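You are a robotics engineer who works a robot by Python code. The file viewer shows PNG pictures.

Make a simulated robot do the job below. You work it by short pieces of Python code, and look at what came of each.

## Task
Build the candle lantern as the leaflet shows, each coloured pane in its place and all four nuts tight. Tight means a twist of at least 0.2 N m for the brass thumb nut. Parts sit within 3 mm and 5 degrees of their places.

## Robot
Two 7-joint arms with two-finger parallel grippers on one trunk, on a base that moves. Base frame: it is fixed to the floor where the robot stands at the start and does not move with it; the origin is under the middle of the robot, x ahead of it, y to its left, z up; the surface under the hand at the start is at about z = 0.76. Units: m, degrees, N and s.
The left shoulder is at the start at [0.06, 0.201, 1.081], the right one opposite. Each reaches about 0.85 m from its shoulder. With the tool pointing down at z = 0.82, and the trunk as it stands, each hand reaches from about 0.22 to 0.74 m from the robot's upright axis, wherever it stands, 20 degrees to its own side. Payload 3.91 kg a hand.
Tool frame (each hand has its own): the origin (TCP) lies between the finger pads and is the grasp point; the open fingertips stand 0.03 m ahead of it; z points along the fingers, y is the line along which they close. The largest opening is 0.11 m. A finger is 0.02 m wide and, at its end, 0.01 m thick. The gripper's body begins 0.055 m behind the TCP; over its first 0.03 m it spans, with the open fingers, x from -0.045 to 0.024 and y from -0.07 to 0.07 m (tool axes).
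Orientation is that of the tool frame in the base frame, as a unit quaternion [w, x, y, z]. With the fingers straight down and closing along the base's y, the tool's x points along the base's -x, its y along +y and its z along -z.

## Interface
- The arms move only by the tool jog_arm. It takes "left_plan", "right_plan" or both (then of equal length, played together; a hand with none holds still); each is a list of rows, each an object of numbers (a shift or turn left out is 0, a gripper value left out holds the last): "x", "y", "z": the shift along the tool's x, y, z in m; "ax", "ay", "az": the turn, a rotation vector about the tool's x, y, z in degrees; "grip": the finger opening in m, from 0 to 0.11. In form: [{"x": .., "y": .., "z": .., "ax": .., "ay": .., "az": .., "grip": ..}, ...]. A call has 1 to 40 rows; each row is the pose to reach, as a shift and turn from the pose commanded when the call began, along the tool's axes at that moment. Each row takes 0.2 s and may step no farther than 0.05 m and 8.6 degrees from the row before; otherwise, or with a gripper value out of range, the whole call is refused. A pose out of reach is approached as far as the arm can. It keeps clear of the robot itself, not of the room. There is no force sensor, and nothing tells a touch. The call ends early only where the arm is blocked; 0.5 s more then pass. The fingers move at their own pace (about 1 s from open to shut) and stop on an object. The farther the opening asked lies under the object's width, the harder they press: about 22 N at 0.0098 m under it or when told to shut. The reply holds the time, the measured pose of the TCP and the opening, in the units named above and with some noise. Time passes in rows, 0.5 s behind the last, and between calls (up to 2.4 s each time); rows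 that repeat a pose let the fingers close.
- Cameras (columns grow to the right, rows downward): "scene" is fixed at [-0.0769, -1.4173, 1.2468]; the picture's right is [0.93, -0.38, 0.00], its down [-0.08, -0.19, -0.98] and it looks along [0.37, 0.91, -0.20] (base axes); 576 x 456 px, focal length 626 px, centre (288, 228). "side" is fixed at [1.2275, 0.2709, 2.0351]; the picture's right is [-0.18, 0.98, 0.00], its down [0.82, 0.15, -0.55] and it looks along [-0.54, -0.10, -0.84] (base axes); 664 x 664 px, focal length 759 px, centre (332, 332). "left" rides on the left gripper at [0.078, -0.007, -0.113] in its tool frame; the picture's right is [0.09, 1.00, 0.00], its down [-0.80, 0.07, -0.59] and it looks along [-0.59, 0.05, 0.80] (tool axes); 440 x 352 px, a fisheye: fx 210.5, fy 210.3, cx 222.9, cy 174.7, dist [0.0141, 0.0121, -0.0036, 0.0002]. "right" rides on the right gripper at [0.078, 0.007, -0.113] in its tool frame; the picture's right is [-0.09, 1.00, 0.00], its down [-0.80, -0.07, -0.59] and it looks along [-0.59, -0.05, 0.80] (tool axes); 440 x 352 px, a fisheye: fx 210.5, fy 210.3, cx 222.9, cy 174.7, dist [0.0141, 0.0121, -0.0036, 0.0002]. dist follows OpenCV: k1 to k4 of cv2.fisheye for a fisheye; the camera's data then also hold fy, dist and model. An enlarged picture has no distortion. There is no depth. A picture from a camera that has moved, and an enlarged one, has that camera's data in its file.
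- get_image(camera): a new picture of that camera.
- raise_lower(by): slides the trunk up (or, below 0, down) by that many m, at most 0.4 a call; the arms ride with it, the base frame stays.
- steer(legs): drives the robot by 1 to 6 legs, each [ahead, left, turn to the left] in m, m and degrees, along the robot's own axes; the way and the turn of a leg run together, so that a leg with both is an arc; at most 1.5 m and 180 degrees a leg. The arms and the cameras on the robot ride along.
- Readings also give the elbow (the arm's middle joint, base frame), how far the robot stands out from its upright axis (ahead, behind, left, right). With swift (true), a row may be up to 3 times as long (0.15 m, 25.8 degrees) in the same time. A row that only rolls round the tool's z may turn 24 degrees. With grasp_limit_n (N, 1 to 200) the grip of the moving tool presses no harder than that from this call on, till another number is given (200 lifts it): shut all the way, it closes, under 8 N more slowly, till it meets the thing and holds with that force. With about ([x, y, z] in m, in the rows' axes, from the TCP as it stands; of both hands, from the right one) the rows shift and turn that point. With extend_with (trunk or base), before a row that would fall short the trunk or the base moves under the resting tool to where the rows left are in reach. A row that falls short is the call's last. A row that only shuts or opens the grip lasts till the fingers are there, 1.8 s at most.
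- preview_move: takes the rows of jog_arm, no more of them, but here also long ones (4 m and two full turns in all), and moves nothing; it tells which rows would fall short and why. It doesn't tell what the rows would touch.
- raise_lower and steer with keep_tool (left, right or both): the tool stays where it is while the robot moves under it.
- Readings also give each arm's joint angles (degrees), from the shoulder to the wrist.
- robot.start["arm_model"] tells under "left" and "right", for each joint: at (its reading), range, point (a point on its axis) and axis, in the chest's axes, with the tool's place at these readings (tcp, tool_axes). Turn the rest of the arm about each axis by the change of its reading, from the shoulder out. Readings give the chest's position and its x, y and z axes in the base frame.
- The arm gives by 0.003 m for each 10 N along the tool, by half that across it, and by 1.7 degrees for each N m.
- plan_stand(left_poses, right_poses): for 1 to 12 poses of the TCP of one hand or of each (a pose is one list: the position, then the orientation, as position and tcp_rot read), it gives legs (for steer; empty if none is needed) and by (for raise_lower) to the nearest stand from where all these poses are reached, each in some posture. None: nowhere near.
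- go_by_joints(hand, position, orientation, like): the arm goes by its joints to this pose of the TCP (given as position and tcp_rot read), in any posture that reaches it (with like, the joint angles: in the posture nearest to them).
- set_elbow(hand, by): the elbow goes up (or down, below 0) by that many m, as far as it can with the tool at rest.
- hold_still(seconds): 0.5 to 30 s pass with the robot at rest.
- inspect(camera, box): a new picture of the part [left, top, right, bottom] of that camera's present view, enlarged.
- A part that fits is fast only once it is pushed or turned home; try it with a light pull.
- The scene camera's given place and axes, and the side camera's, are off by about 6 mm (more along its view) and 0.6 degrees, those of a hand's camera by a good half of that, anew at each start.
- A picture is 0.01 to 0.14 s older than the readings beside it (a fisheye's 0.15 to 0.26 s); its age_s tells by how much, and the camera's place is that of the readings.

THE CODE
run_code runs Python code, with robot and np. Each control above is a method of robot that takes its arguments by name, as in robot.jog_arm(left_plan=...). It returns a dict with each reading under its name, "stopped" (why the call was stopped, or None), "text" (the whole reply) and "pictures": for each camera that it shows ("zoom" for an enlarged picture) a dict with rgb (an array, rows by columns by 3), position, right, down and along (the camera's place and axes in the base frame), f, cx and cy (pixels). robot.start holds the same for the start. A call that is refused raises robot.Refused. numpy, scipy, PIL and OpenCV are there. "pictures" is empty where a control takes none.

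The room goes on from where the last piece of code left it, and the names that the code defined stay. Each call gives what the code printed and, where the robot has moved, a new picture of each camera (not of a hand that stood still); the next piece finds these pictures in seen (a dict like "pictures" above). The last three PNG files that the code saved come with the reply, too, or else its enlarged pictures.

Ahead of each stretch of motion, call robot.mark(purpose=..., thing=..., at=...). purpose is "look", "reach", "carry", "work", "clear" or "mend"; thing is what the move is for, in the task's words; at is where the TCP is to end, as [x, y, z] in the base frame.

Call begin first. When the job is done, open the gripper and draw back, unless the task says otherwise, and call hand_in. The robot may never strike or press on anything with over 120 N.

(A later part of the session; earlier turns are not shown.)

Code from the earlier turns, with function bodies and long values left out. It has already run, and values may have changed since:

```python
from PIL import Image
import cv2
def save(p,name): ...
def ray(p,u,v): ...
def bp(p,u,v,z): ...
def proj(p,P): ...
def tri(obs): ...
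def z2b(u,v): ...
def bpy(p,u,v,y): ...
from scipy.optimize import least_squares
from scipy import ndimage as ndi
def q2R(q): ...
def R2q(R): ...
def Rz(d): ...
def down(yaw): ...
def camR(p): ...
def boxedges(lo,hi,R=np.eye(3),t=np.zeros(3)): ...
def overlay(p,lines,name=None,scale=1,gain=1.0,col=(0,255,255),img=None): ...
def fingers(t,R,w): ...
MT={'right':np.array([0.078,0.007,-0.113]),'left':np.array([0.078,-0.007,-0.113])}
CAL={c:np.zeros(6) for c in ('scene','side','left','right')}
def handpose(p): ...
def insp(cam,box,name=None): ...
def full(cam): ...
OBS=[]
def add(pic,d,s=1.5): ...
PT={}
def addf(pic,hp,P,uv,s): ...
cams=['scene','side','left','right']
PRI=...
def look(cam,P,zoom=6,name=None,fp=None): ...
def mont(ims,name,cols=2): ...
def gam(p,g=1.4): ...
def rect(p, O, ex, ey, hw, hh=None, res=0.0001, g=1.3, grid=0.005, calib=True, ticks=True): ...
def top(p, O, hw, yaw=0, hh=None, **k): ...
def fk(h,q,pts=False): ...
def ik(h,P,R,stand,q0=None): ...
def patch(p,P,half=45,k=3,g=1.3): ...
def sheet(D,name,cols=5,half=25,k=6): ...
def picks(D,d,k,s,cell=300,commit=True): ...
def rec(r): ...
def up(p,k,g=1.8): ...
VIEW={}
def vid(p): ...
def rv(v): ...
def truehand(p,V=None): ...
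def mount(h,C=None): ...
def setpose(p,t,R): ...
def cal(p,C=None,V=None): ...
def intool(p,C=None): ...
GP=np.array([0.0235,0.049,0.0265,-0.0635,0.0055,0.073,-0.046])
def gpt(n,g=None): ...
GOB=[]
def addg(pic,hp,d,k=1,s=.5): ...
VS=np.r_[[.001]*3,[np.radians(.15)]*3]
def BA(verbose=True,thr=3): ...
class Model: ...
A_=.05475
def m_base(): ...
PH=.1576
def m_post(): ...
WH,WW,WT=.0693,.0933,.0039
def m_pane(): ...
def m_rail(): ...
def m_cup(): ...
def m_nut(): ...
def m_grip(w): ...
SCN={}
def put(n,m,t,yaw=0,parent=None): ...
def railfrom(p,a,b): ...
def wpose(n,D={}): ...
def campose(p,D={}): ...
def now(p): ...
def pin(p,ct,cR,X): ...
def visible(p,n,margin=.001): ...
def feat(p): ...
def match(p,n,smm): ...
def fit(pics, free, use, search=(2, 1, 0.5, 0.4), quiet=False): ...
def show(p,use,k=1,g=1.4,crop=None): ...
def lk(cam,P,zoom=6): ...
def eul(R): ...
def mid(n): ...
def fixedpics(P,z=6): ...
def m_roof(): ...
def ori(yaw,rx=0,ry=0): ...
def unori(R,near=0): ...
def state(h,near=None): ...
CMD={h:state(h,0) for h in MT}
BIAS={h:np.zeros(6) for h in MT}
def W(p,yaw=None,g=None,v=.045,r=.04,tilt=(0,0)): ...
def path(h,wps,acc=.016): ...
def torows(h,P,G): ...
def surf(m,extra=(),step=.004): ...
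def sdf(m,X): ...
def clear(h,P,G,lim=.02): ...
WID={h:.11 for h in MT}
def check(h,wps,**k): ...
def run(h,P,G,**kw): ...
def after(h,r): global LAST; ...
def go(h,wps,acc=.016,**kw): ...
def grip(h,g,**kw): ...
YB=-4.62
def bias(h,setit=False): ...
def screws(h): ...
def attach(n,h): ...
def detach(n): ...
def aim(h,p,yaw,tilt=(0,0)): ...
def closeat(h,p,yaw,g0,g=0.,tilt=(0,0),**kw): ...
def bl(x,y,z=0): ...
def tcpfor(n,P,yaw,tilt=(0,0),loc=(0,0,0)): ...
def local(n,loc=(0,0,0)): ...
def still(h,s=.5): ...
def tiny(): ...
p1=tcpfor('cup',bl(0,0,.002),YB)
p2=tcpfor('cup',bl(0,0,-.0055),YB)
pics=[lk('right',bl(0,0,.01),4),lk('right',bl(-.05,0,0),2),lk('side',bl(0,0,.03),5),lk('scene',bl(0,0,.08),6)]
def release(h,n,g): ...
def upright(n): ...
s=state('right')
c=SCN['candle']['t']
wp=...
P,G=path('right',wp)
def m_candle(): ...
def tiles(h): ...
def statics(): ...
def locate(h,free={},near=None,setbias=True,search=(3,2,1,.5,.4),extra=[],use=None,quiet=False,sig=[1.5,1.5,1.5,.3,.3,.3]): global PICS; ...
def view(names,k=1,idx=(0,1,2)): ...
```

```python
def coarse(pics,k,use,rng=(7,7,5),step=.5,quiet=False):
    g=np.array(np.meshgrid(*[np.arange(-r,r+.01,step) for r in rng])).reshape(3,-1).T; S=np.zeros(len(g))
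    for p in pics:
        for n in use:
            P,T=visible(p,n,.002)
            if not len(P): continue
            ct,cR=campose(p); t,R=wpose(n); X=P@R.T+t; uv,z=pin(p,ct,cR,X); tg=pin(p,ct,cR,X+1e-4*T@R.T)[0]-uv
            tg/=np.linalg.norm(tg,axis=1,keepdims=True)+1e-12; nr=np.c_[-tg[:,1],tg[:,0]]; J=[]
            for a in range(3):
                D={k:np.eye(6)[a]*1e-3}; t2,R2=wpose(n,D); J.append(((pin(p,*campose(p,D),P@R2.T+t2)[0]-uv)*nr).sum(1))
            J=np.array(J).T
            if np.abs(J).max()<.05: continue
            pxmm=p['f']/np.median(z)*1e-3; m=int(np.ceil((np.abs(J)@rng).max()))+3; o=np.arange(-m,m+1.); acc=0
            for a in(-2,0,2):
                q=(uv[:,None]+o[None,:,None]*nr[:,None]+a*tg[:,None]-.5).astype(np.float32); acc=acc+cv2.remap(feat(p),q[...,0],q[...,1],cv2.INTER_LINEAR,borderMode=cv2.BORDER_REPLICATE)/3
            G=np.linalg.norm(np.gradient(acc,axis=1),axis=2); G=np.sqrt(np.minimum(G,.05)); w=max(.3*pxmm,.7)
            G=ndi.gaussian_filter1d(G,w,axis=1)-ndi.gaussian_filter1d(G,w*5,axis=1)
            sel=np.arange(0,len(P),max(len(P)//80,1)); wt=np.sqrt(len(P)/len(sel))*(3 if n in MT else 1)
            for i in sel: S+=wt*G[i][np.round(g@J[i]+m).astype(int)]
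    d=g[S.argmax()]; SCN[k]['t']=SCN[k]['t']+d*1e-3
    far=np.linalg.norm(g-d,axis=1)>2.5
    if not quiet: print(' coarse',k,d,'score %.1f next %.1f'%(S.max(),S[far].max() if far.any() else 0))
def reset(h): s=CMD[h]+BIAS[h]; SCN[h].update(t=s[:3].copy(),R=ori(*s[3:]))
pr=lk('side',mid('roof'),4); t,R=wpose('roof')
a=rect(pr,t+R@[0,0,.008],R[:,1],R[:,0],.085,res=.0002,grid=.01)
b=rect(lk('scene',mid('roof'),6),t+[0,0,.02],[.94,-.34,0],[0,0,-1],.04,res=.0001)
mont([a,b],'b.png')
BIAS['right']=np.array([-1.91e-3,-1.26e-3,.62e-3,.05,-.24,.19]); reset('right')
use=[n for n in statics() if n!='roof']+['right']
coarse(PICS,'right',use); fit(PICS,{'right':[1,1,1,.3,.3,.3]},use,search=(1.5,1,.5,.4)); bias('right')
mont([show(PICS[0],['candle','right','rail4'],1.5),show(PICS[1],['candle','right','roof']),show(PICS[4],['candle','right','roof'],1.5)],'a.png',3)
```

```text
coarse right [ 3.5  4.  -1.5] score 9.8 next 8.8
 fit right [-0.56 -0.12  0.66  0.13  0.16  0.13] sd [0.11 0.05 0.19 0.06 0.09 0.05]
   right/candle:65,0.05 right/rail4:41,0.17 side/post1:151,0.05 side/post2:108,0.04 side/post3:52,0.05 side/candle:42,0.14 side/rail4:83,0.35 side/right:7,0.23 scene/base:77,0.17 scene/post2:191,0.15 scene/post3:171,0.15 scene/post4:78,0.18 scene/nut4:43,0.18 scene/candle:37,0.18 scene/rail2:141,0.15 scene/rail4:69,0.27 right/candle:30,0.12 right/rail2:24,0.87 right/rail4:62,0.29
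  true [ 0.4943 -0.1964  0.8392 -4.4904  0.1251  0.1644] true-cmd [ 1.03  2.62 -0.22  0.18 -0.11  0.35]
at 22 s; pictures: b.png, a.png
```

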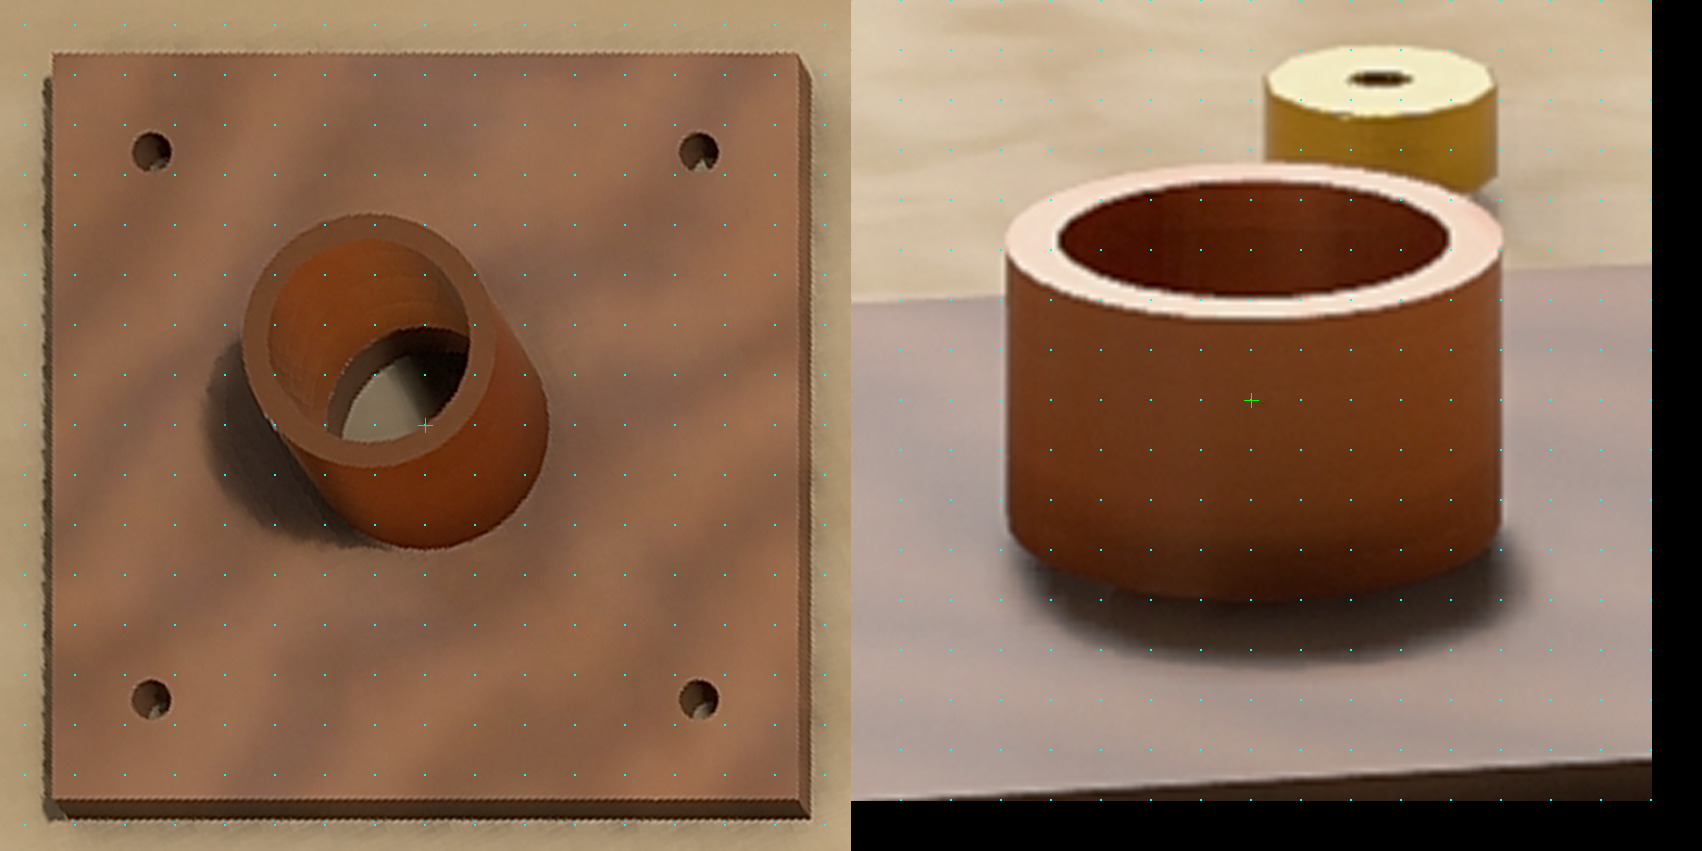

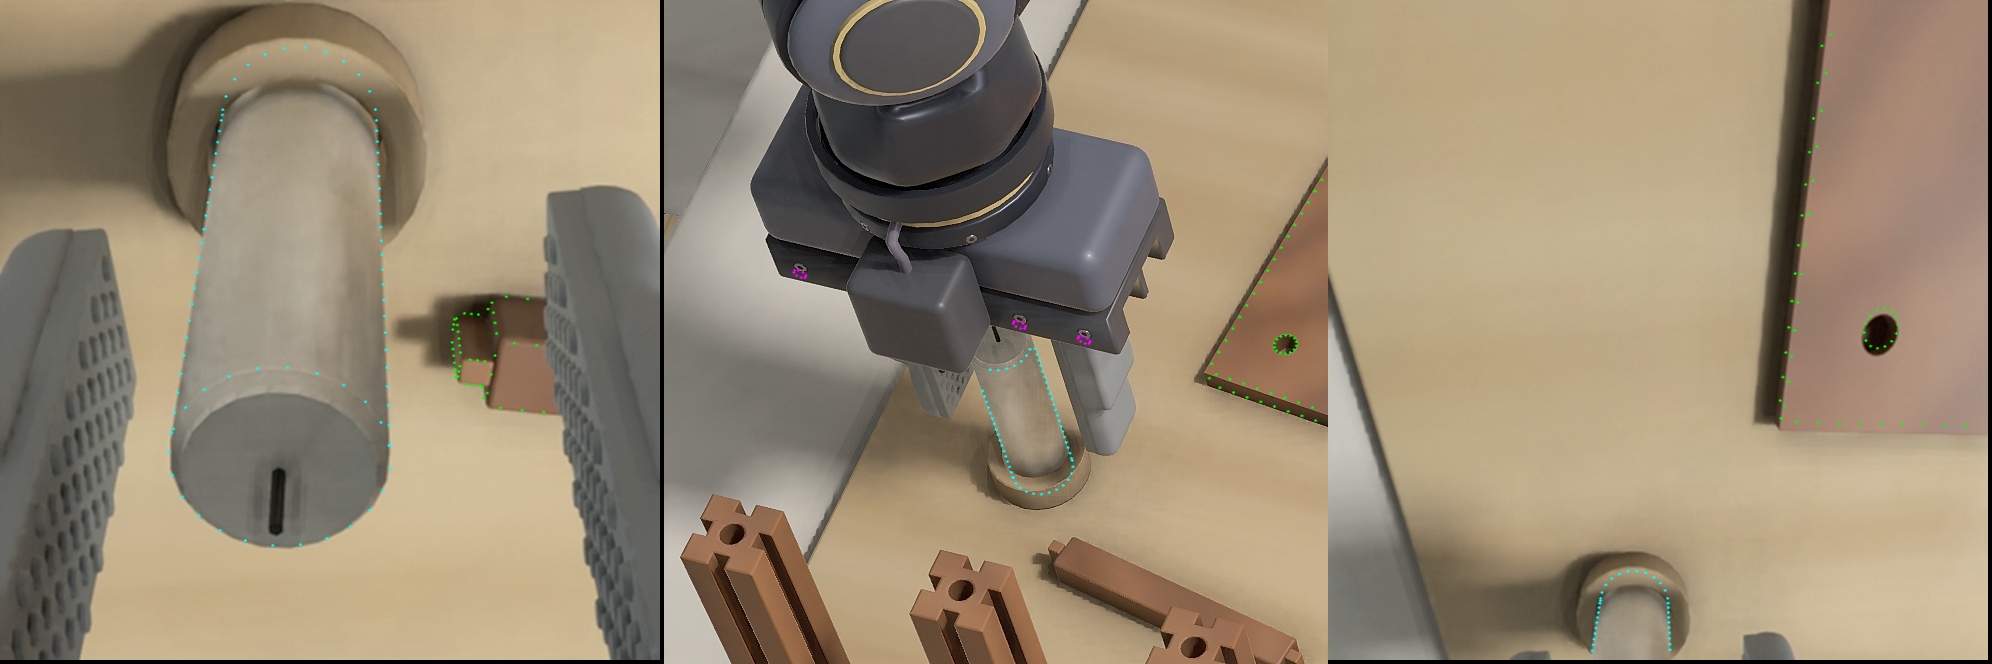

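```python
def m_roof():
    m=Model(); m.solid([-.0746,-.0746,0],[.0746,.0746,.008],True,.005); m.cylinder(0,0,.0248,.008,.036); m.circ(0,0,.0248,.036); m.circ(0,0,.0197,.036)
    for sx in(-1,1):
        for sy in(-1,1): m.circ(sx*A_,sy*A_,.0039,.008,14)
    return m
SCN['roof']['m']=m_roof(); fit([lk('side',mid('roof'),4),lk('scene',mid('roof'),4)],{'roof':[1,1,.5,0,0,.5]},['roof'],search=(1,.5,.4))
def m_candle():
    m=Model(); m.cylinder(0,0,.0098,0,.073); m.cylinder(0,0,.009,.073,.075,False); m.circ(0,0,.0098,0.0008,24); m.circ(0,0,.0093,.075,24); return m
SCN['candle']['m']=m_candle()
m=Model(); m.cylinder(0,0,.0157,0,.012,False); put('holder',m,SCN['candle']['t'])
_mg=m_grip
def m_grip(w):
    m=_mg(w); m.P=[];m.T=[]; return m
for h in MT: SCN[h]['m']=m_grip(WID[h])
def screwpts(h):
    L=[(gpt('s%d'%i),np.array([-1.,0,0])) for i in range(1,5)]+[(gpt('t%d'%i),np.array([1.,0,0])) for i in range(1,5)]
    for sy in(-1,1):
        for sx in(-1,1): L.append((np.array([sx*GP[4],sy*(GP[5]-.055+WID[h]/2),GP[6]]),np.array([0,sy,0.])))
    return L
def findscrews(p,h,rng=5.,quiet=True):
    ct,cR=campose(p); t,R=wpose(h); H,Wd=p['rgb'].shape[:2]; g=feat(p).mean(2); maps=[]; cl=R.T@(ct-t)
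    for P,nrm in screwpts(h):
        d=cl-P; d/=np.linalg.norm(d)
        if d@nrm<.24: continue
        X=t+R@(P+d*.004)
        if any(SCN[k]['m'].blocks(wpose(k)[1].T@(ct-wpose(k)[0]),((X-wpose(k)[0])@wpose(k)[1])[None],-.001 if k!=h else 0)[0] for k in SCN): continue
        e1=np.array([0,0,1.]);e2=np.cross(nrm,e1); uv,z=pin(p,ct,cR,t+np.array([P,P+e1*1e-3,P+e2*1e-3])@R.T); A=(uv[1:]-uv[0]).T
        pxmm=p['f']/z[0]*1e-3; r=int(np.ceil(3.0*pxmm)); m=int(np.ceil(rng*pxmm)); u0,v0=np.floor(uv[0]).astype(int)
        if u0-r-m<0 or v0-r-m<0 or u0+r+m>=Wd or v0+r+m>=H: continue
        o=(np.arange((2*r+1)*4)+.5)/4-r-.5; q=np.linalg.solve(A,np.array(np.meshgrid(o,o)).reshape(2,-1)); rr=np.hypot(*q).reshape(len(o),-1)
        T=np.where(rr<.9,-.6,np.where(rr<1.85,1.,np.where(rr<2.3,-.3,0))).astype(np.float32); T=cv2.GaussianBlur(cv2.resize(T,(2*r+1,)*2,interpolation=cv2.INTER_AREA),(0,0),.8)
        C=cv2.matchTemplate(g[v0-r-m:v0+r+m+1,u0-r-m:u0+r+m+1],T,cv2.TM_CCOEFF_NORMED); maps.append((P,C,u0,v0,m))
    if len(maps)<2: return []
    m=min(a[4] for a in maps); cr=lambda a:a[1][a[4]-m:a[4]+m+1,a[4]-m:a[4]+m+1]
    S=sum(ndi.maximum_filter(np.maximum(cr(a),0),3)**2+.2*np.maximum(cr(a),0)**2 for a in maps); j,i=np.unravel_index(S.argmax(),S.shape); out=[]
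    for a in maps:
        C=np.pad(cr(a),4,constant_values=-1); sub=C[j+2:j+7,i+2:i+7]; jj,ii=np.unravel_index(sub.argmax(),sub.shape); jj+=j+2;ii+=i+2
        if C[jj,ii]<.55: continue
        f=lambda a,b,c:np.clip(.5*(a-c)/min(a-2*b+c,-1e-6),-.5,.5)
        out.append((p,h,a[0],np.array([a[2]+.5+ii-4-m+f(*C[jj,ii-1:ii+2]),a[3]+.5+jj-4-m+f(*C[jj-1:jj+2,ii])]),C[jj,ii]))
    return out if len(out)>=2 else []
def fit(pics,free,use,search=(2,1,.5,.4),quiet=False,pts=[]):
    keys=list(free); sig=np.concatenate([np.array(free[k],float)*([1e-3]*3+[np.pi/180]*3) for k in keys]); act=sig>0; tot=np.zeros(len(sig))
    def moves(p,n): 
        ch=[n,SCN[n]['parent']]; a=[k for k in ch if k in free]
        if p['cam'] in MT:
            if p['cam']==SCN[n]['parent']: return n in free
            return bool(a) or p['cam'] in free
        return bool(a)
    for smm in search:
        M=[(p,n,m) for p in pics for n in use if moves(p,n) for m in [match(p,n,smm)] if m is not None and len(m[0])] if smm else []
        def parts(x):
            v=np.zeros(len(sig)); v[act]=x*sig[act]; D={k:v[6*i:6*i+6] for i,k in enumerate(keys)}; out=[];po=[]
            for p,n,(P,nr,q,w,pxmm) in M:
                t,R=wpose(n,D); out.append(((pin(p,*campose(p,D),P@R.T+t)[0]-q)*nr).sum(1))
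            for p,n,P,uv,_ in pts:
                t,R=wpose(n,D); po.append(pin(p,*campose(p,D),(t+R@P)[None])[0][0]-uv)
            return out,v,po
        def res(x):
            out,v,po=parts(x); r=[]
            for e,(p,n,m) in zip(out,M):
                s=np.hypot(.4,max(.08,smm*.15)*m[4]); e=e/s
                r.append(np.sign(e)*np.sqrt(np.log1p(e*e))*m[3]*.5)
            for e in po: e=e/.35; r.append(np.sign(e)*np.sqrt(8*(np.sqrt(1+e*e/4)-1)))
            return np.concatenate(r+[(tot+v)[act]/sig[act]])
        s=least_squares(res,np.zeros(act.sum()),max_nfev=20); out,v,po=parts(s.x); tot+=v
        for i,k in enumerate(keys): SCN[k]['t']=SCN[k]['t']+v[6*i:6*i+3]; SCN[k]['R']=rv(v[6*i+3:6*i+6])@SCN[k]['R']
    if not quiet:
        sd=np.zeros(len(sig)); sd[act]=np.sqrt(np.diag(np.linalg.pinv(s.jac.T@s.jac)))*sig[act]; u=np.array([1e3]*3+[180/np.pi]*3)
        for i,k in enumerate(keys): print(' fit',k,np.round(tot[6*i:6*i+6]*u,2),'sd',np.round(sd[6*i:6*i+6]*u,2))
        agg={}
        for e,(p,n,m) in zip(out,M): agg.setdefault((p['cam'],n),[]).append(np.abs(e)/m[4])
        print('  ',' '.join('%s/%s:%d,%.2f'%(*k,len(np.concatenate(a)),np.median(np.concatenate(a))) for k,a in agg.items() if len(np.concatenate(a))>8))
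        if pts: print('   screws px',' '.join('%s(%.1f,%.1f)'%(q[0]['cam'][:2],*e) for q,e in zip(pts,po)))
def locate(h,free={},near=None,setbias=True,search=(1.5,1,.5,.4),extra=[],use=None,quiet=False,sig=[3,3,3,.3,.3,.3]):
    global PICS,SP
    t,R=wpose(h); near=t+R@[0,0,.02] if near is None else np.array(near); b=t+R@[0,0,-.06]; cpt=b+(near-b)*min(1,.05/np.linalg.norm(near-b))
    sp=[lk('side',cpt,6),lk('scene',cpt,6)]; SP=findscrews(sp[0],h,7)+findscrews(sp[1],h,7); use=use or statics()
    if len({q[0]['cam'] for q in SP})==2: fit([],{h:[5,5,5,.05,.05,.1]},[],search=(0,),pts=SP,quiet=True); rng=(1.5,1.5,1.5)
    else: rng=(6,6,4)
    PICS=[lk(h,near,5)]+([lk('side',near,6),lk('scene',near,6)] if np.linalg.norm(near-cpt)>.045 else sp)+tiles(h)+list(extra)
    if rng[0]>2:
        if SP: fit([],{h:[3,3,1,.05,.05,.1]},[],search=(0,),pts=SP,quiet=True); rng=(4,4,4)
        coarse(PICS,h,use,rng)
    fit(PICS,{h:sig,**free},use,search=search,quiet=quiet,pts=SP); bias(h,setbias)
reset('right'); locate('right')
mont([show(PICS[0],['candle','rail4'],1.5),show(PICS[4],['candle','roof'],1.5)],'a.png',2)
```

```text
fit roof [ 0.24 -0.03  0.18  0.    0.   -0.01] sd [0.04 0.04 0.05 0.   0.   0.04]
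   side/roof:310,0.05 scene/roof:303,0.22
 fit right [-0.04  0.23  0.01  0.11  0.06  0.11] sd [0.04 0.04 0.05 0.03 0.04 0.02]
   right/candle:64,0.30 right/rail4:100,0.27 right/roof:151,0.20 right/rail2:33,0.34
   screws px si(0.7,-0.1) si(0.6,-0.2) si(0.7,-0.3) sc(1.1,0.5) sc(1.3,0.3) sc(1.0,0.1) sc(-0.4,-0.1) sc(-0.3,-0.6)
  true [ 0.4931 -0.1964  0.8402 -4.5499  0.1113  0.077 ] true-cmd [-0.16  2.65  0.86  0.12 -0.13  0.27]
at 22 s; pictures: a.png
```

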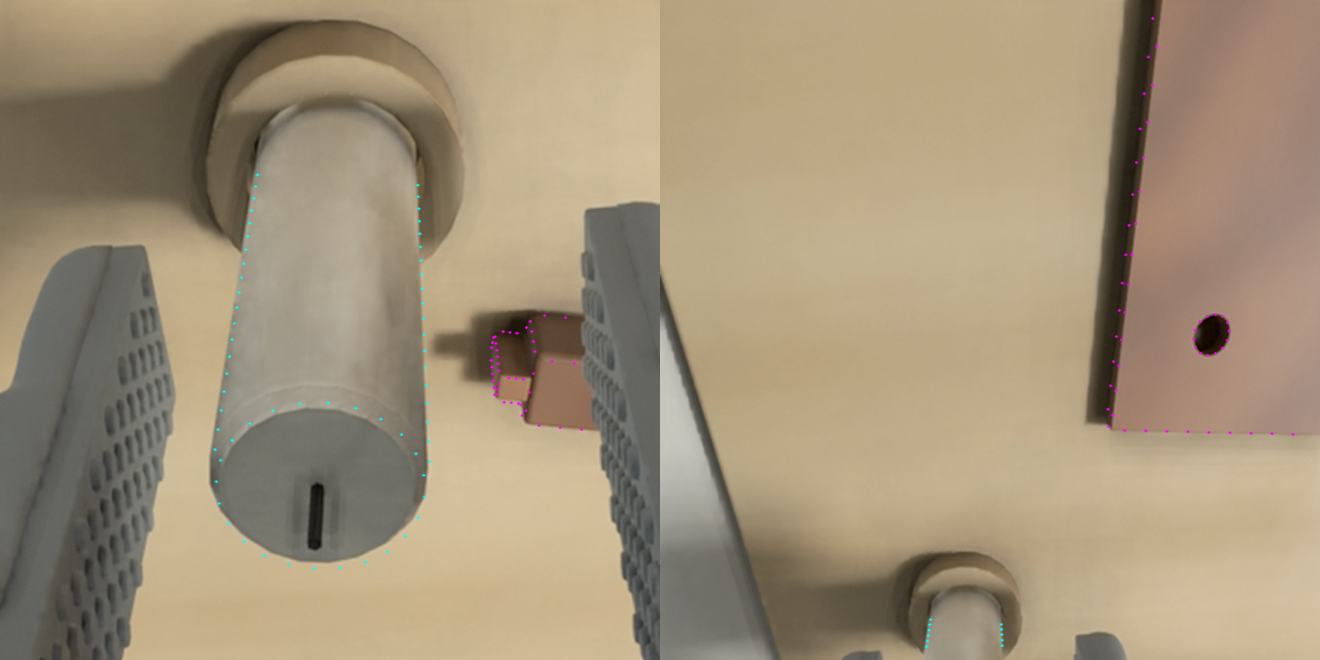

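```python
import inspect as _i
SAVE=dict(CAL={k:v.copy() for k,v in CAL.items()},GP=GP.copy(),PT={k:v.copy() for k,v in PT.items()})
def BA2():
    names=sorted({o[1] for o in OBS if sum(q[1]==o[1] for q in OBS)>1}); idx={n:i for i,n in enumerate(names)}
    vs=list(dict.fromkeys([vid(o[0]) for o in OBS if o[0]['cam'] in MT]+[vid(o[1]) for o in GOB if o[1] is not None]))
    rep={}; G={}
    for p,n,u,v,s in OBS:
        if n not in idx: continue
        k=vid(p); rep[k]=p; G.setdefault(k,[]).append((idx[n],(u-p['cx'])/p['f'],(v-p['cy'])/p['f'],s/p['f']))
    G={k:np.array(g) for k,g in G.items()}; nv=len(vs); o1=24+7; o2=o1+6*nv
    def res(x):
        C={c:x[6*i:6*i+6] for i,c in enumerate(cams)}; g=x[24:o1]; V={k:x[o1+6*i:o1+6*i+6] for i,k in enumerate(vs)}; P=x[o2:].reshape(-1,3); r=[]
        for k,a in G.items():
            q=cal(rep[k],C,V); c=(P[a[:,0].astype(int)]-q['position'])@np.c_[q['right'],q['down'],q['along']]
            r.append(((c[:,:2]/c[:,2:]-a[:,1:3])/a[:,3:]).ravel())
        cache={}
        for p,hp,n,u,v,s in GOB:
            if hp is None: r.append((proj(intool(p,C),gpt(n,g))[0]-[u,v])/s)
            else:
                key=(id(p),id(hp))
                if key not in cache: cache[key]=(cal(p,C,V),truehand(hp,V))
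                q,(t,R)=cache[key]; r.append((proj(q,t+R@gpt(n,g))[0]-[u,v])/s)
        for c in cams: r.append(C[c]/PRI[c])
        for k in vs: r.append(V[k]/VS/[1.5,1.5,1.5,1,1,1])
        zs=lambda pre:[P[idx[n],2] for n in names if pre(n)]
        for pre,s in ((lambda n:n[:3]=='tip',1e-4),(lambda n:n[:3]=='nut',1e-4),(lambda n:n in('h1','h2','h3','h4'),1e-4),(lambda n:n in('p1','p2','p3','p4'),1e-4),(lambda n:n in('cA','cB','cC','cD'),2e-4),(lambda n:n[0] in 'YGRB' and n[-1] in'ab',3e-4)):
            z=np.array(zs(pre)); r.append((z-z.mean())/s)
        for quad,L in((('tipA','tipB','tipD','tipC'),.11),(('h1','h2','h4','h3'),.11),(('cA','cB','cD','cC'),.17)):
            Q=P[[idx[n] for n in quad]]; d=np.linalg.norm(Q-np.roll(Q,1,0),axis=1); r.append((d-L)/1e-4); r.append([(d.mean()-L)/1e-5])
        return np.concatenate(r)
    x0=np.r_[np.concatenate([CAL[c] for c in cams]),GP,np.concatenate([VIEW.get(k,np.zeros(6)) for k in vs]),np.concatenate([PT[n] for n in names])]
    s=least_squares(res,x0,x_scale=1e-3,max_nfev=12)
    for i,c in enumerate(cams): CAL[c]=s.x[6*i:6*i+6].copy()
    GP[:]=s.x[24:o1]
    for i,k in enumerate(vs): VIEW[k]=s.x[o1+6*i:o1+6*i+6].copy()
    for n in names: PT[n]=s.x[o2+3*idx[n]:o2+3+3*idx[n]].copy()
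    print('rms',np.sqrt(np.mean(s.fun**2)),'GP',GP)
    for c in cams: print(c,CAL[c][:3]*1000,np.degrees(CAL[c][3:]))
    for k in vs: print('view',k[0],np.array(k[1:4]),np.round(VIEW[k][:3]*1000,2),np.round(np.degrees(VIEW[k][3:]),3))
    return names
names=BA2()
A=np.array([SAVE['PT'][n] for n in names]);B=np.array([PT[n] for n in names]); a0,b0=A.mean(0),B.mean(0)
u,s_,vt=np.linalg.svd((B-b0).T@(A-a0)); Rs=u@vt; ks=s_.sum()/((A-a0)**2).sum(); print(ks,eul(Rs),b0-a0,np.abs((A-a0)@Rs.T*ks+b0-B).max())
for n in ['tipA','tipD','cA','h1','p1','p4','m1','m2','m3','nut1']: print(n,PT[n])
tiny()
```

```text
rms 0.5778709157448062 GP [ 0.023   0.0459  0.0252 -0.064   0.0055  0.0715 -0.0488]
scene [-4.7596  0.1399 -8.4616] [ 0.315   0.4323 -0.448 ]
side [ 0.4231 -4.8733 11.1024] [ 0.1196  0.0636 -0.3334]
left [ 2.3066  2.55   -4.0628] [ 0.2728 -0.0363 -0.0612]
right [ 1.7324 -3.2583 -2.8738] [0.2617 0.1012 0.0789]
view right [0.3636 0.0206 1.1584] [ 0.89 -0.84 -0.25] [-0.044  0.108  0.03 ]
view left [0.3139 0.4327 1.1625] [-1.18  0.46  0.18] [ 0.07  -0.013  0.055]
view right [0.4481 0.4499 1.1924] [1.65 0.59 0.34] [ 0.089 -0.135  0.115]
view left [0.33   0.85   1.1976] [ 0.17 -0.1  -0.36] [-0.009 -0.005  0.029]
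1.0044126698805833 [-0.    0.01  0.  ] [ 0.0005 -0.0004 -0.0008] 0.00012522587987240374
tipA [0.5717 0.3871 0.9654]
tipD [0.6902 0.4881 0.9654]
cA [0.5395 0.3598 0.7924]
h1 [ 0.3263 -0.1153  0.7776]
p1 [ 0.6203 -0.2238  0.9276]
p4 [ 0.6373 -0.0146  0.9276]
m1 [ 0.2683 -0.2444  0.7694]
m2 [0.341  0.6514 0.7689]
m3 [ 0.6857 -0.2786  0.7693]
nut1 [0.3357 0.0653 0.7835]
at 22 s; pictures: a.png
```

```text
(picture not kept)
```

```python
KS=1.0046
def scaled(m,k=KS):
    m.P=[p*k for p in m.P]; m.box=[(a*k,b*k) for a,b in m.box]; m.cyl=[tuple(x*k for x in c) for c in m.cyl]; m.sil=[tuple(x*k for x in c) for c in m.sil]; return m
def m_candle():
    m=Model(); m.cylinder(0,0,.0098,0,.073); m.cylinder(0,0,.0086,.073,.075,False); m.circ(0,0,.0098,0.0008,24); m.circ(0,0,.0087,.075,24); return m
SCN['candle']['m']=m_candle()
for n in SCN:
    SCN[n]['t']=(SCN[n]['t']-a0)@Rs.T*ks+b0
    if n not in MT: scaled(SCN[n]['m'])
ZM=float(np.median([SCN[n]['t'][2] for n in SCN if n[:4]=='post'])); A_=.055; PH*=KS; WH*=KS; WW*=KS; print(ZM)
fit([lk('side',bl(0,0,.04),4.5),lk('scene',bl(0,0,.08),6)],{'base':[1,1,1,0,0,.3],'cup':[1,1,1,0,0,0]},['base','cup'],search=(1,.5,.4)); print(SCN['base']['t'],eul(SCN['base']['R']),local('cup'))
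pr=lk('side',mid('rail1'),6); t,R=wpose('rail1')
a=rect(pr,t+R@[0,0,.012],R[:,1],R[:,0],.052,.016,res=.0000625)
b=rect(pr,t+R@[.00525,0,.006],R[:,1],-R[:,2],.052,.012,res=.0000625)
t,R=wpose('rail2'); d=rect(lk('scene',mid('rail2'),6),t+R@[0,-.047,.006],R[:,0],-R[:,2],.012,.012,res=.0000625)
Image.fromarray(np.vstack([a,b,np.pad(d,((0,0),(0,a.shape[1]-d.shape[1]),(0,0)))])).save('a.png')
```

```text
0.7693056822899547
 fit base [ 0.01  0.01 -0.01  0.    0.    0.01] sd [0.02 0.02 0.03 0.   0.   0.02]
 fit cup [-0.05  0.18 -0.47  0.    0.    0.  ] sd [0.08 0.08 0.11 0.   0.   0.  ]
   side/base:818,0.05 side/cup:78,0.17 scene/base:646,0.17 scene/cup:73,0.27
[0.631  0.4377 0.7924] [ 0.    0.   -4.59] (array([ 0.34,  0.18, -5.05]), array([0.  , 0.  , 4.53]))
at 22 s; pictures: a.png
```

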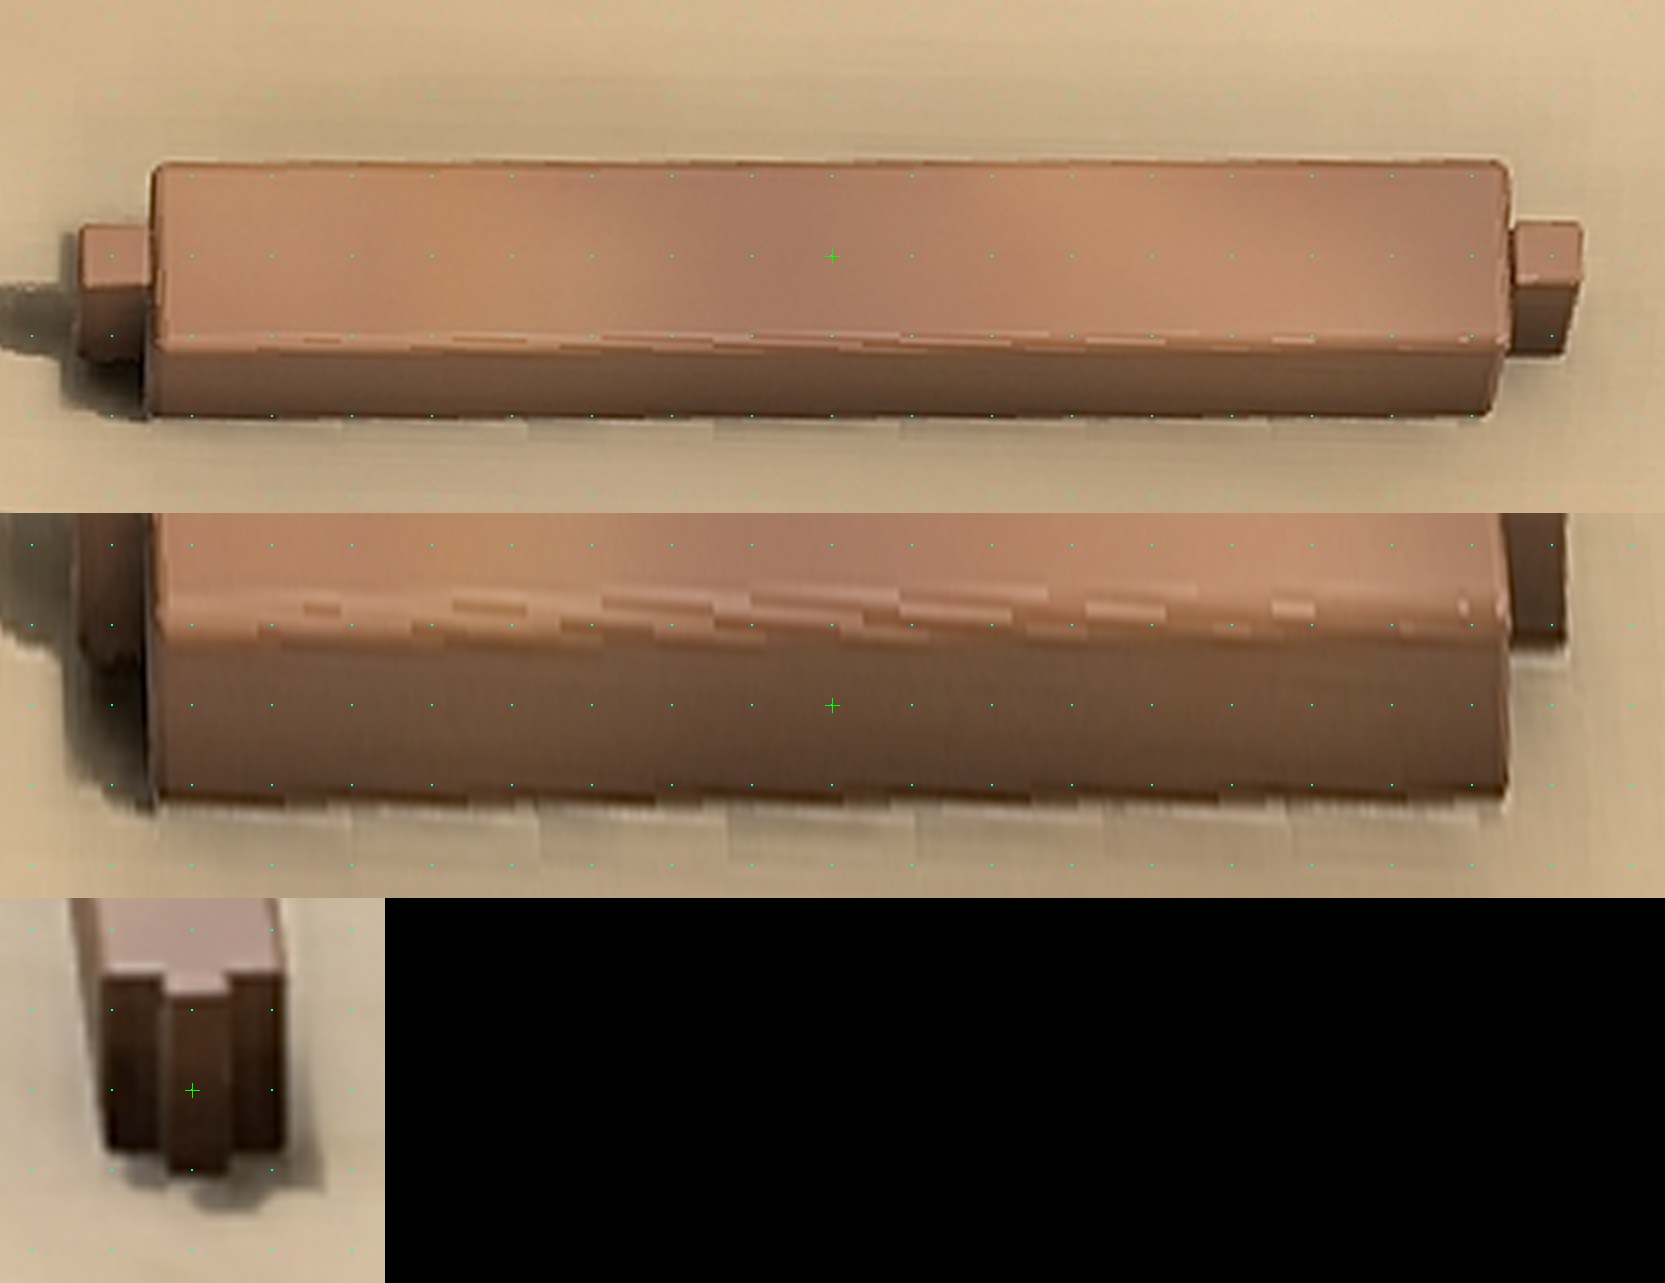

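```python
def m_rail():
    m=Model(); m.solid([-.0059,-.0424,0.0001],[.0059,.0424,.0119],True)
    for s in(-1,1):
        lo,hi=sorted([s*.0423,s*.047]); m.solid([-.002,lo,0],[.002,hi,.012])
        for z in(0,.012):
            m.seg([-.002,s*.047,z],[.002,s*.047,z],.0012)
            for x in(-.002,.002): m.seg([x,s*.0425,z],[x,s*.047,z],.0012)
        for x in(-.002,.002): m.seg([x,s*.047,0],[x,s*.047,.012],.002)
    return m
for i in range(1,5):
    n='rail%d'%i; SCN[n]['m']=m_rail(); SCN[n]['t'][2]=ZM; fit(fixedpics(mid(n)),{n:[1,1,.1,0,0,1]},[n],search=(1,.6,.4,.3)); print(SCN[n]['t'],eul(SCN[n]['R']))
fit(fixedpics(mid('candle')),{'candle':[1,1,.1,0,0,0]},['candle'],search=(.6,.4,.3))
locate('right',{'candle':[.3,.3,.3,0,0,0]})
c=SCN['candle']['t'].copy(); print(c)
closeat('right',[c[0],c[1],.839],YB,.034)
locate('right',{'candle':[.5,.5,.2,.4,.4,0]})
attach('candle','right'); print(SCN['candle']['t'],eul(SCN['candle']['R']))
Image.fromarray(show(PICS[0],['candle'],1.5)).save('a.png')
```

```text
fit rail1 [-0.24 -0.21 -0.    0.    0.    0.22] sd [0.06 0.07 0.1  0.   0.   0.08]
   side/rail1:143,0.13
[0.7017 0.245  0.7693] [ 0.    0.   12.36]
 fit rail2 [ 0.45 -0.07  0.08  0.    0.    0.  ] sd [0.05 0.08 0.07 0.   0.   0.07]
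   side/rail2:139,0.14 scene/rail2:136,0.13
[0.5903 0.1255 0.7694] [  0.     0.   -21.23]
 fit rail3 [-0.35 -0.16  0.05  0.    0.    0.19] sd [0.06 0.09 0.07 0.   0.   0.09]
   side/rail3:138,0.20 scene/rail3:46,0.16
[ 0.6683 -0.1416  0.7694] [0.   0.   6.25]
 fit rail4 [-0.03 -0.08  0.08  0.    0.    0.01] sd [0.06 0.09 0.07 0.   0.   0.08]
   side/rail4:113,0.14 scene/rail4:65,0.16
[ 0.5386 -0.1424  0.7694] [  0.     0.   -16.19]
 fit candle [-0.23 -0.26  0.01  0.    0.    0.  ] sd [0.1  0.11 0.08 0.   0.   0.  ]
   side/candle:35,0.11 scene/candle:31,0.06
 fit right [-0.04 -0.01  0.01 -0.02  0.02  0.02] sd [0.04 0.04 0.05 0.02 0.03 0.02]
 fit candle [-0.03 -0.04  0.04  0.    0.    0.  ] sd [0.07 0.05 0.1  0.   0.   0.  ]
   right/candle:71,0.11 right/rail4:96,0.27 side/candle:36,0.13 scene/candle:31,0.07 right/roof:152,0.18 right/rail2:28,0.27
   screws px si(0.4,-0.5) si(0.3,-0.2) si(0.2,-0.3) sc(0.9,0.4) sc(1.2,0.2) sc(1.1,0.1) sc(-0.4,0.0) sc(-0.3,-0.5)
  true [ 0.4936 -0.1991  0.8394 -4.6312  0.0831  0.114 ] true-cmd [ 0.3  -0.02 -0.03  0.04 -0.15  0.3 ]
[ 0.4916 -0.2032  0.7694]
t 23.1 right aim [ 0.4916 -0.2032  0.839  -4.62    0.      0.    ] read-aim [-0.2  0.8 -0.1 -0.1 -0.  -0.2] w 0.019 q [48.8, 44.5, -19.8, 80.1, 6.8, 39.4, -51.4] trunk 0.031
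 fit right [-0.25 -0.11 -0.03 -0.03  0.16  0.08] sd [0.05 0.05 0.06 0.02 0.04 0.03]
 fit candle [-0.11  0.02 -0.   -0.23  0.08  0.  ] sd [0.15 0.13 0.13 0.13 0.15 0.  ]
   right/candle:35,0.07 right/rail4:90,0.32 side/candle:18,0.08 scene/candle:25,0.08 right/roof:165,0.17 right/rail2:17,0.20
   screws px si(0.6,-0.8) si(0.1,-0.6) si(0.3,-0.3) sc(0.9,0.0) sc(0.7,0.2) sc(0.9,0.3)
  true [ 0.4916 -0.203   0.8393 -4.6986 -0.0292  0.1794] true-cmd [ 0.29  0.19  0.32 -0.04 -0.18  0.48]
[-0.0001 -0.0001  0.0699] [179.8   0.1 175.3]
at 23 s; pictures: scene, right, side, a.png
```

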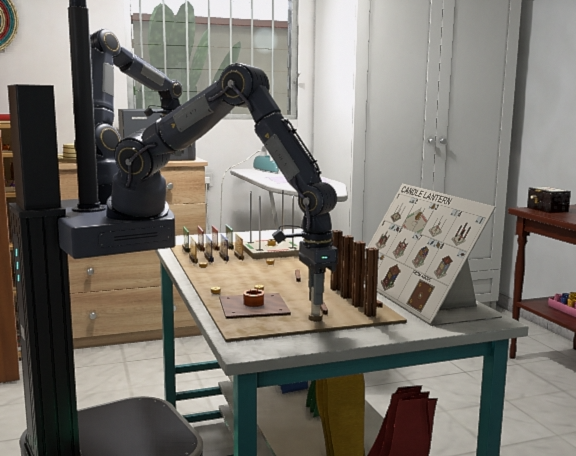

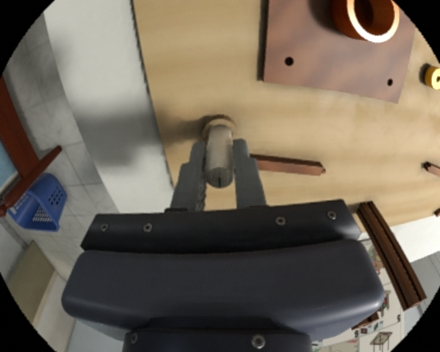

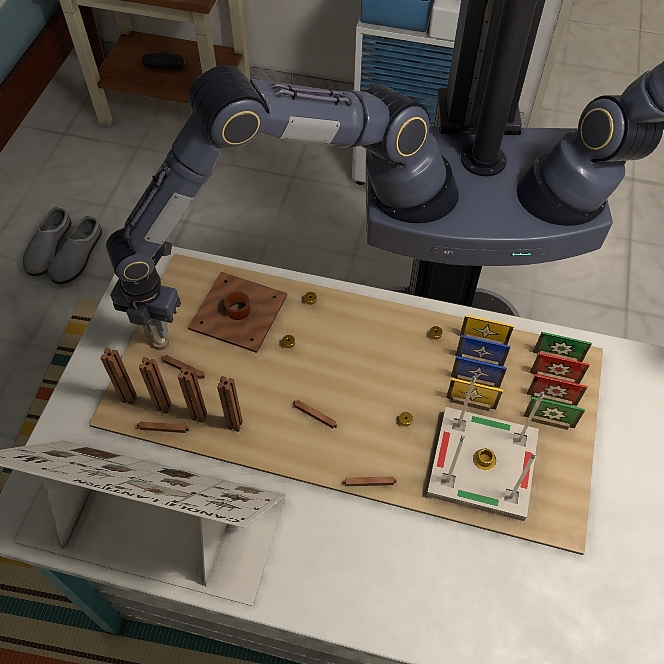

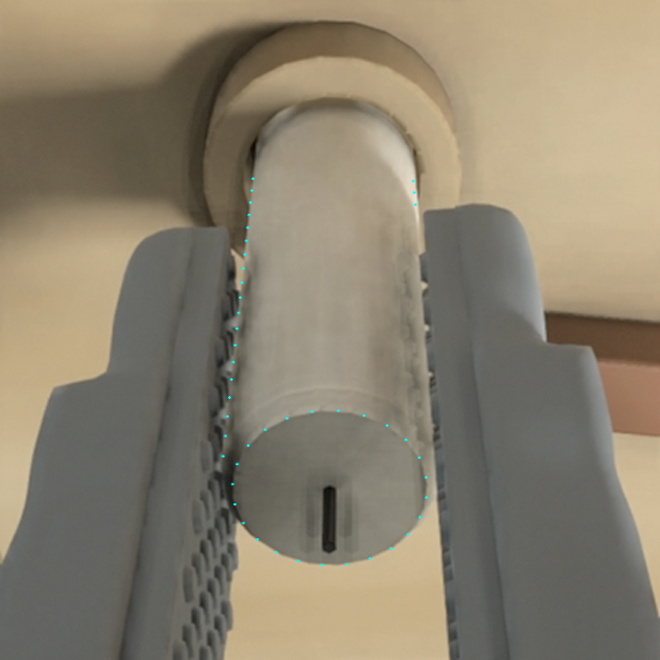

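```python
s=state('right'); B0=BIAS['right'].copy()
BIAS['right']=np.array([-.8e-3,-1.0e-3,-.2e-3,.03,-.2,.3]); db=(BIAS['right']-B0)[:3]
ct=wpose('cup')[0]; p=tcpfor('candle',ct+[0,0,.0235+.006],YB)
wp=[W(np.r_[s[:2],.87]+db,YB,v=.02,r=0),W([s[0],s[1],.99],r=.08),W([.57,.2,1.075],r=.15),W([p[0],p[1],1.075],r=.05),W(p+[0,0,.02],r=0),W(p,v=.012)]
P,G=path('right',wp); print(len(P),clear('right',P,G))
robot.mark(purpose='carry',thing='candle',at=[float(x) for x in p-[0,0,.024]])
run('right',P,G); still('right')
locate('right',{'candle':[.3,.1,1.,.3,.3,0]},near=ct+[0,0,.03]); print(local('candle'),local('cup'))
view(['candle','cup'])
```

```text
26 candle-mat:2.2@0 candle-holder:-5.9@0 candle-cup:6.6@25
t 29.4 right aim [ 0.6312  0.438   0.8867 -4.62    0.      0.    ] read-aim [ 2.4 -1.5  0.1 -0.2  0.1 -0.3] w 0.019 q [-23.2, 63.8, -9.2, 75.5, -14.4, 48.0, 43.3] trunk 0.031
t 29.9
 fit right [-0.01  0.15  0.22  0.06 -0.02 -0.1 ] sd [0.02 0.03 0.05 0.02 0.02 0.01]
 fit candle [ 0.18  0.13 -0.85 -0.05 -0.23  0.  ] sd [0.07 0.05 0.15 0.14 0.1  0.  ]
   right/base:859,0.08 right/cup:104,0.19 right/candle:59,0.09 side/candle:26,0.06 scene/candle:47,0.17 right/nut4:62,0.37 right/Y2:92,0.17 right/rail1:136,0.18 right/rail2:87,0.25 right/G2:40,0.15
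   screws px si(0.5,-0.5) si(0.4,-0.7) si(0.2,-0.4) si(0.1,-0.3) sc(-0.2,-0.5) sc(-0.3,-0.3)
  true [ 0.6325  0.4365  0.8875 -4.7114  0.0703 -0.0235] true-cmd [ 0.47 -2.49  0.6  -0.06 -0.13  0.28]
(array([ 1.56, -0.99, 26.1 ]), array([-0.1 , -0.35,  4.58])) (array([ 0.34,  0.18, -5.05]), array([0.  , 0.  , 4.53]))
at 30 s; pictures: scene, right, side, a.png
```

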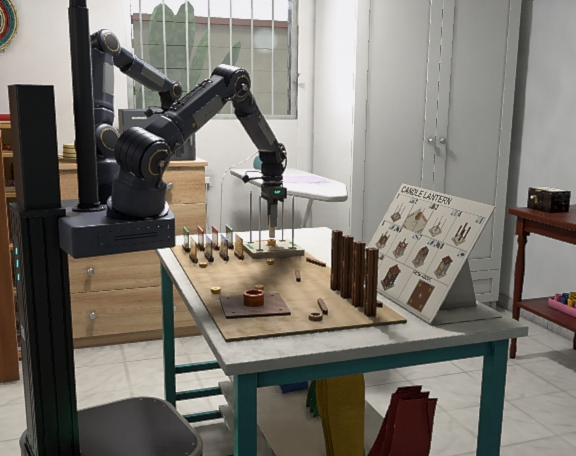

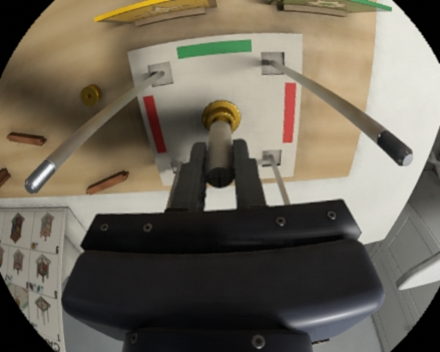

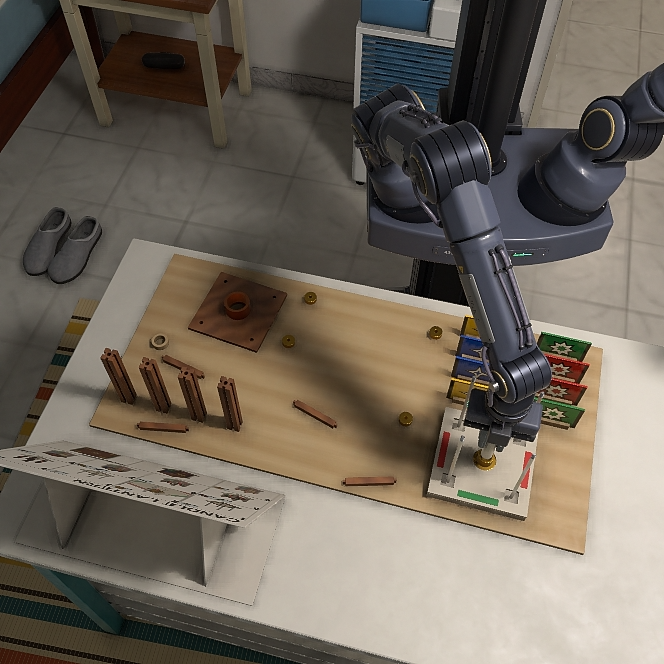

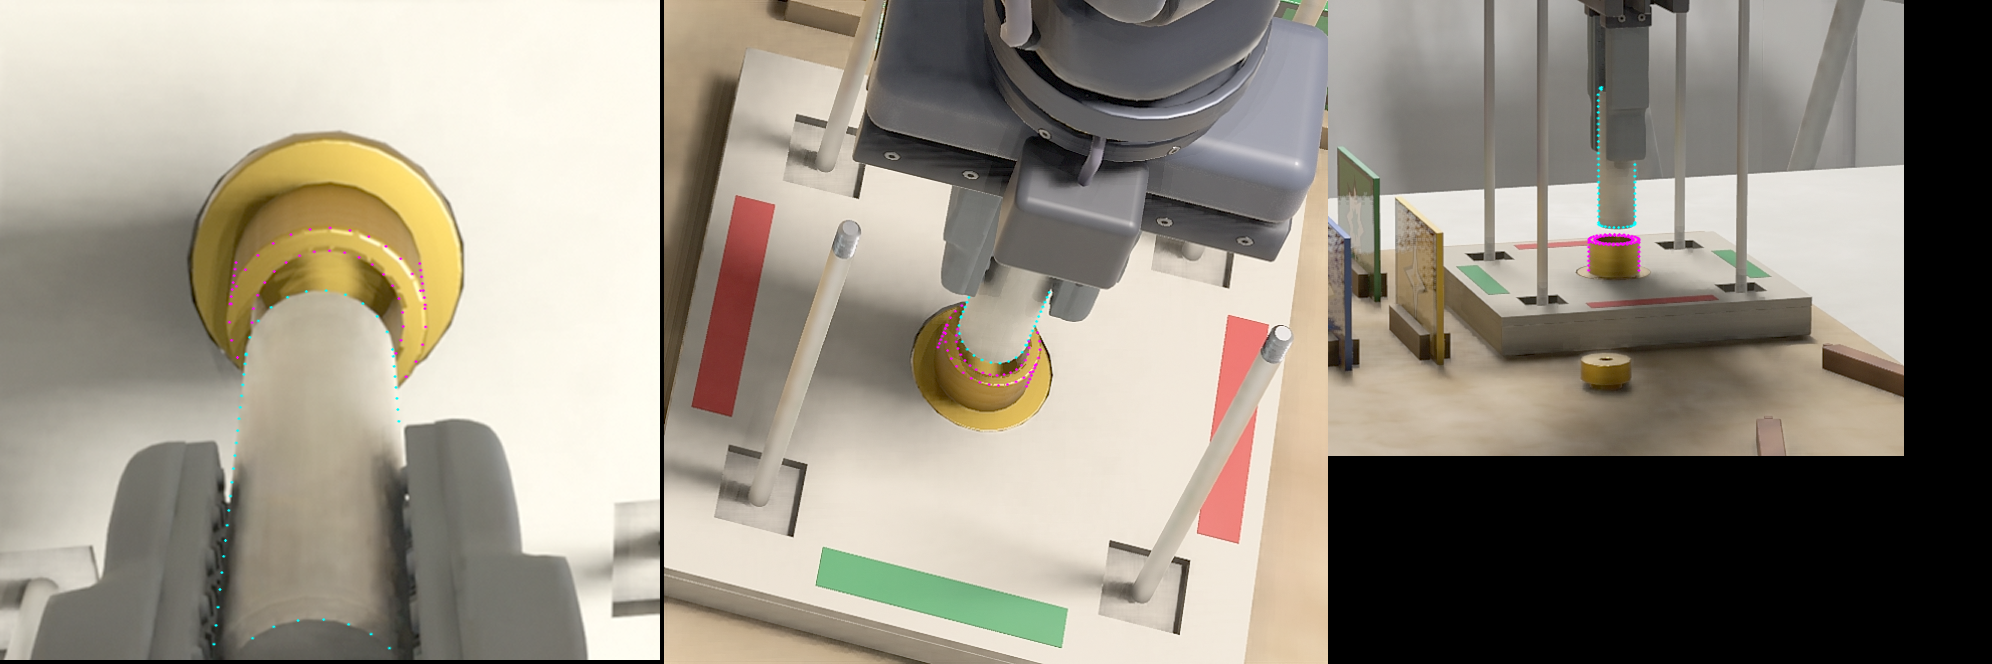

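```python
fit(PICS,{'right':[.3,.3,.3,.1,.1,.1],'cup':[.3,.3,.3,0,0,0]},['base','cup','candle'],search=(.6,.4),pts=SP); bias('right',True); print(local('candle'),local('cup'))
def tiltfor(n,yaw):
    # hand tilt that stands the held part upright
    z=ori(yaw)@SCN[n]['R'][:,2]; a=np.cross(z,[0,0,1]); return tuple(np.degrees(a[:2]))
tl=tiltfor('candle',YB); print(tl)
ct=wpose('cup')[0]; z0=bl(0,0,0)[2]
go('right',[W(tcpfor('candle',[ct[0],ct[1],z0+.0225],YB,tl),YB,v=.002,r=0,tilt=tl),W(tcpfor('candle',[ct[0],ct[1],z0+.015],YB,tl),v=.003,r=0,tilt=tl),W(tcpfor('candle',[ct[0],ct[1],z0-.002],YB,tl),v=.005,tilt=tl)]); still('right')
locate('right',{'candle':[.3,.1,1.,.3,.3,0]},near=ct+[0,0,.03],setbias=False); print(local('candle'),local('cup'))
view(['candle','cup'])
```

```text
fit right [ 0.01 -0.02 -0.03  0.01 -0.   -0.01] sd [0.02 0.03 0.05 0.02 0.02 0.02]
 fit cup [ 0.13 -0.06 -0.08  0.    0.    0.  ] sd [0.05 0.05 0.08 0.   0.   0.  ]
   right/base:856,0.09 right/cup:104,0.20 side/cup:52,0.14 side/candle:25,0.07 scene/cup:78,0.21 scene/candle:47,0.17
   screws px si(0.3,-0.5) si(0.3,-0.7) si(0.0,-0.3) si(-0.1,-0.2) sc(-0.2,-0.4) sc(-0.2,-0.2)
  true [ 0.6325  0.4365  0.8875 -4.7194  0.0818 -0.0241] true-cmd [ 0.48 -2.51  0.58 -0.07 -0.12  0.28]
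(array([ 1.57, -0.99, 26.08]), array([-0.09, -0.35,  4.57])) (array([ 0.47,  0.13, -5.14]), array([0.  , 0.  , 4.53]))
(np.float64(0.16691387485642523), np.float64(0.32778991116022205))
t 32.0 right aim [ 0.6319  0.4376  0.8594 -4.62    0.1669  0.3278] read-aim [ 0.3  2.4  1.8 -0.1 -0.2 -0.2] w 0.019 q [-22.5, 67.3, -9.2, 74.1, -14.3, 46.2, 43.4] trunk 0.031
t 32.5
 fit right [-0.13 -0.14  0.09 -0.2  -0.04 -0.  ] sd [0.02 0.03 0.05 0.02 0.02 0.01]
 fit candle [-0.13 -0.01  0.07 -0.01 -0.01  0.  ] sd [0.17 0.09 0.29 0.1  0.19 0.  ]
   right/base:737,0.06 right/cup:76,0.25 right/candle:22,0.09 scene/candle:24,0.07 right/nut4:62,0.38 right/Y2:55,0.07 right/rail1:81,0.13 right/rail2:62,0.32 right/G2:21,0.18
   screws px si(0.9,-1.2) si(0.4,-0.7) si(0.3,-0.5) sc(0.4,0.2) sc(0.5,-0.2)
  true [ 0.6316  0.4393  0.862  -4.7574 -0.0466  0.3069] true-cmd [ 0.15 -0.77  3.11 -0.21 -0.33  0.26]
(array([0.18, 1.58, 0.46]), array([-0.2 , -0.03,  4.53])) (array([ 0.47,  0.13, -5.14]), array([0.  , 0.  , 4.53]))
at 32 s; pictures: scene, right, side, a.png
```

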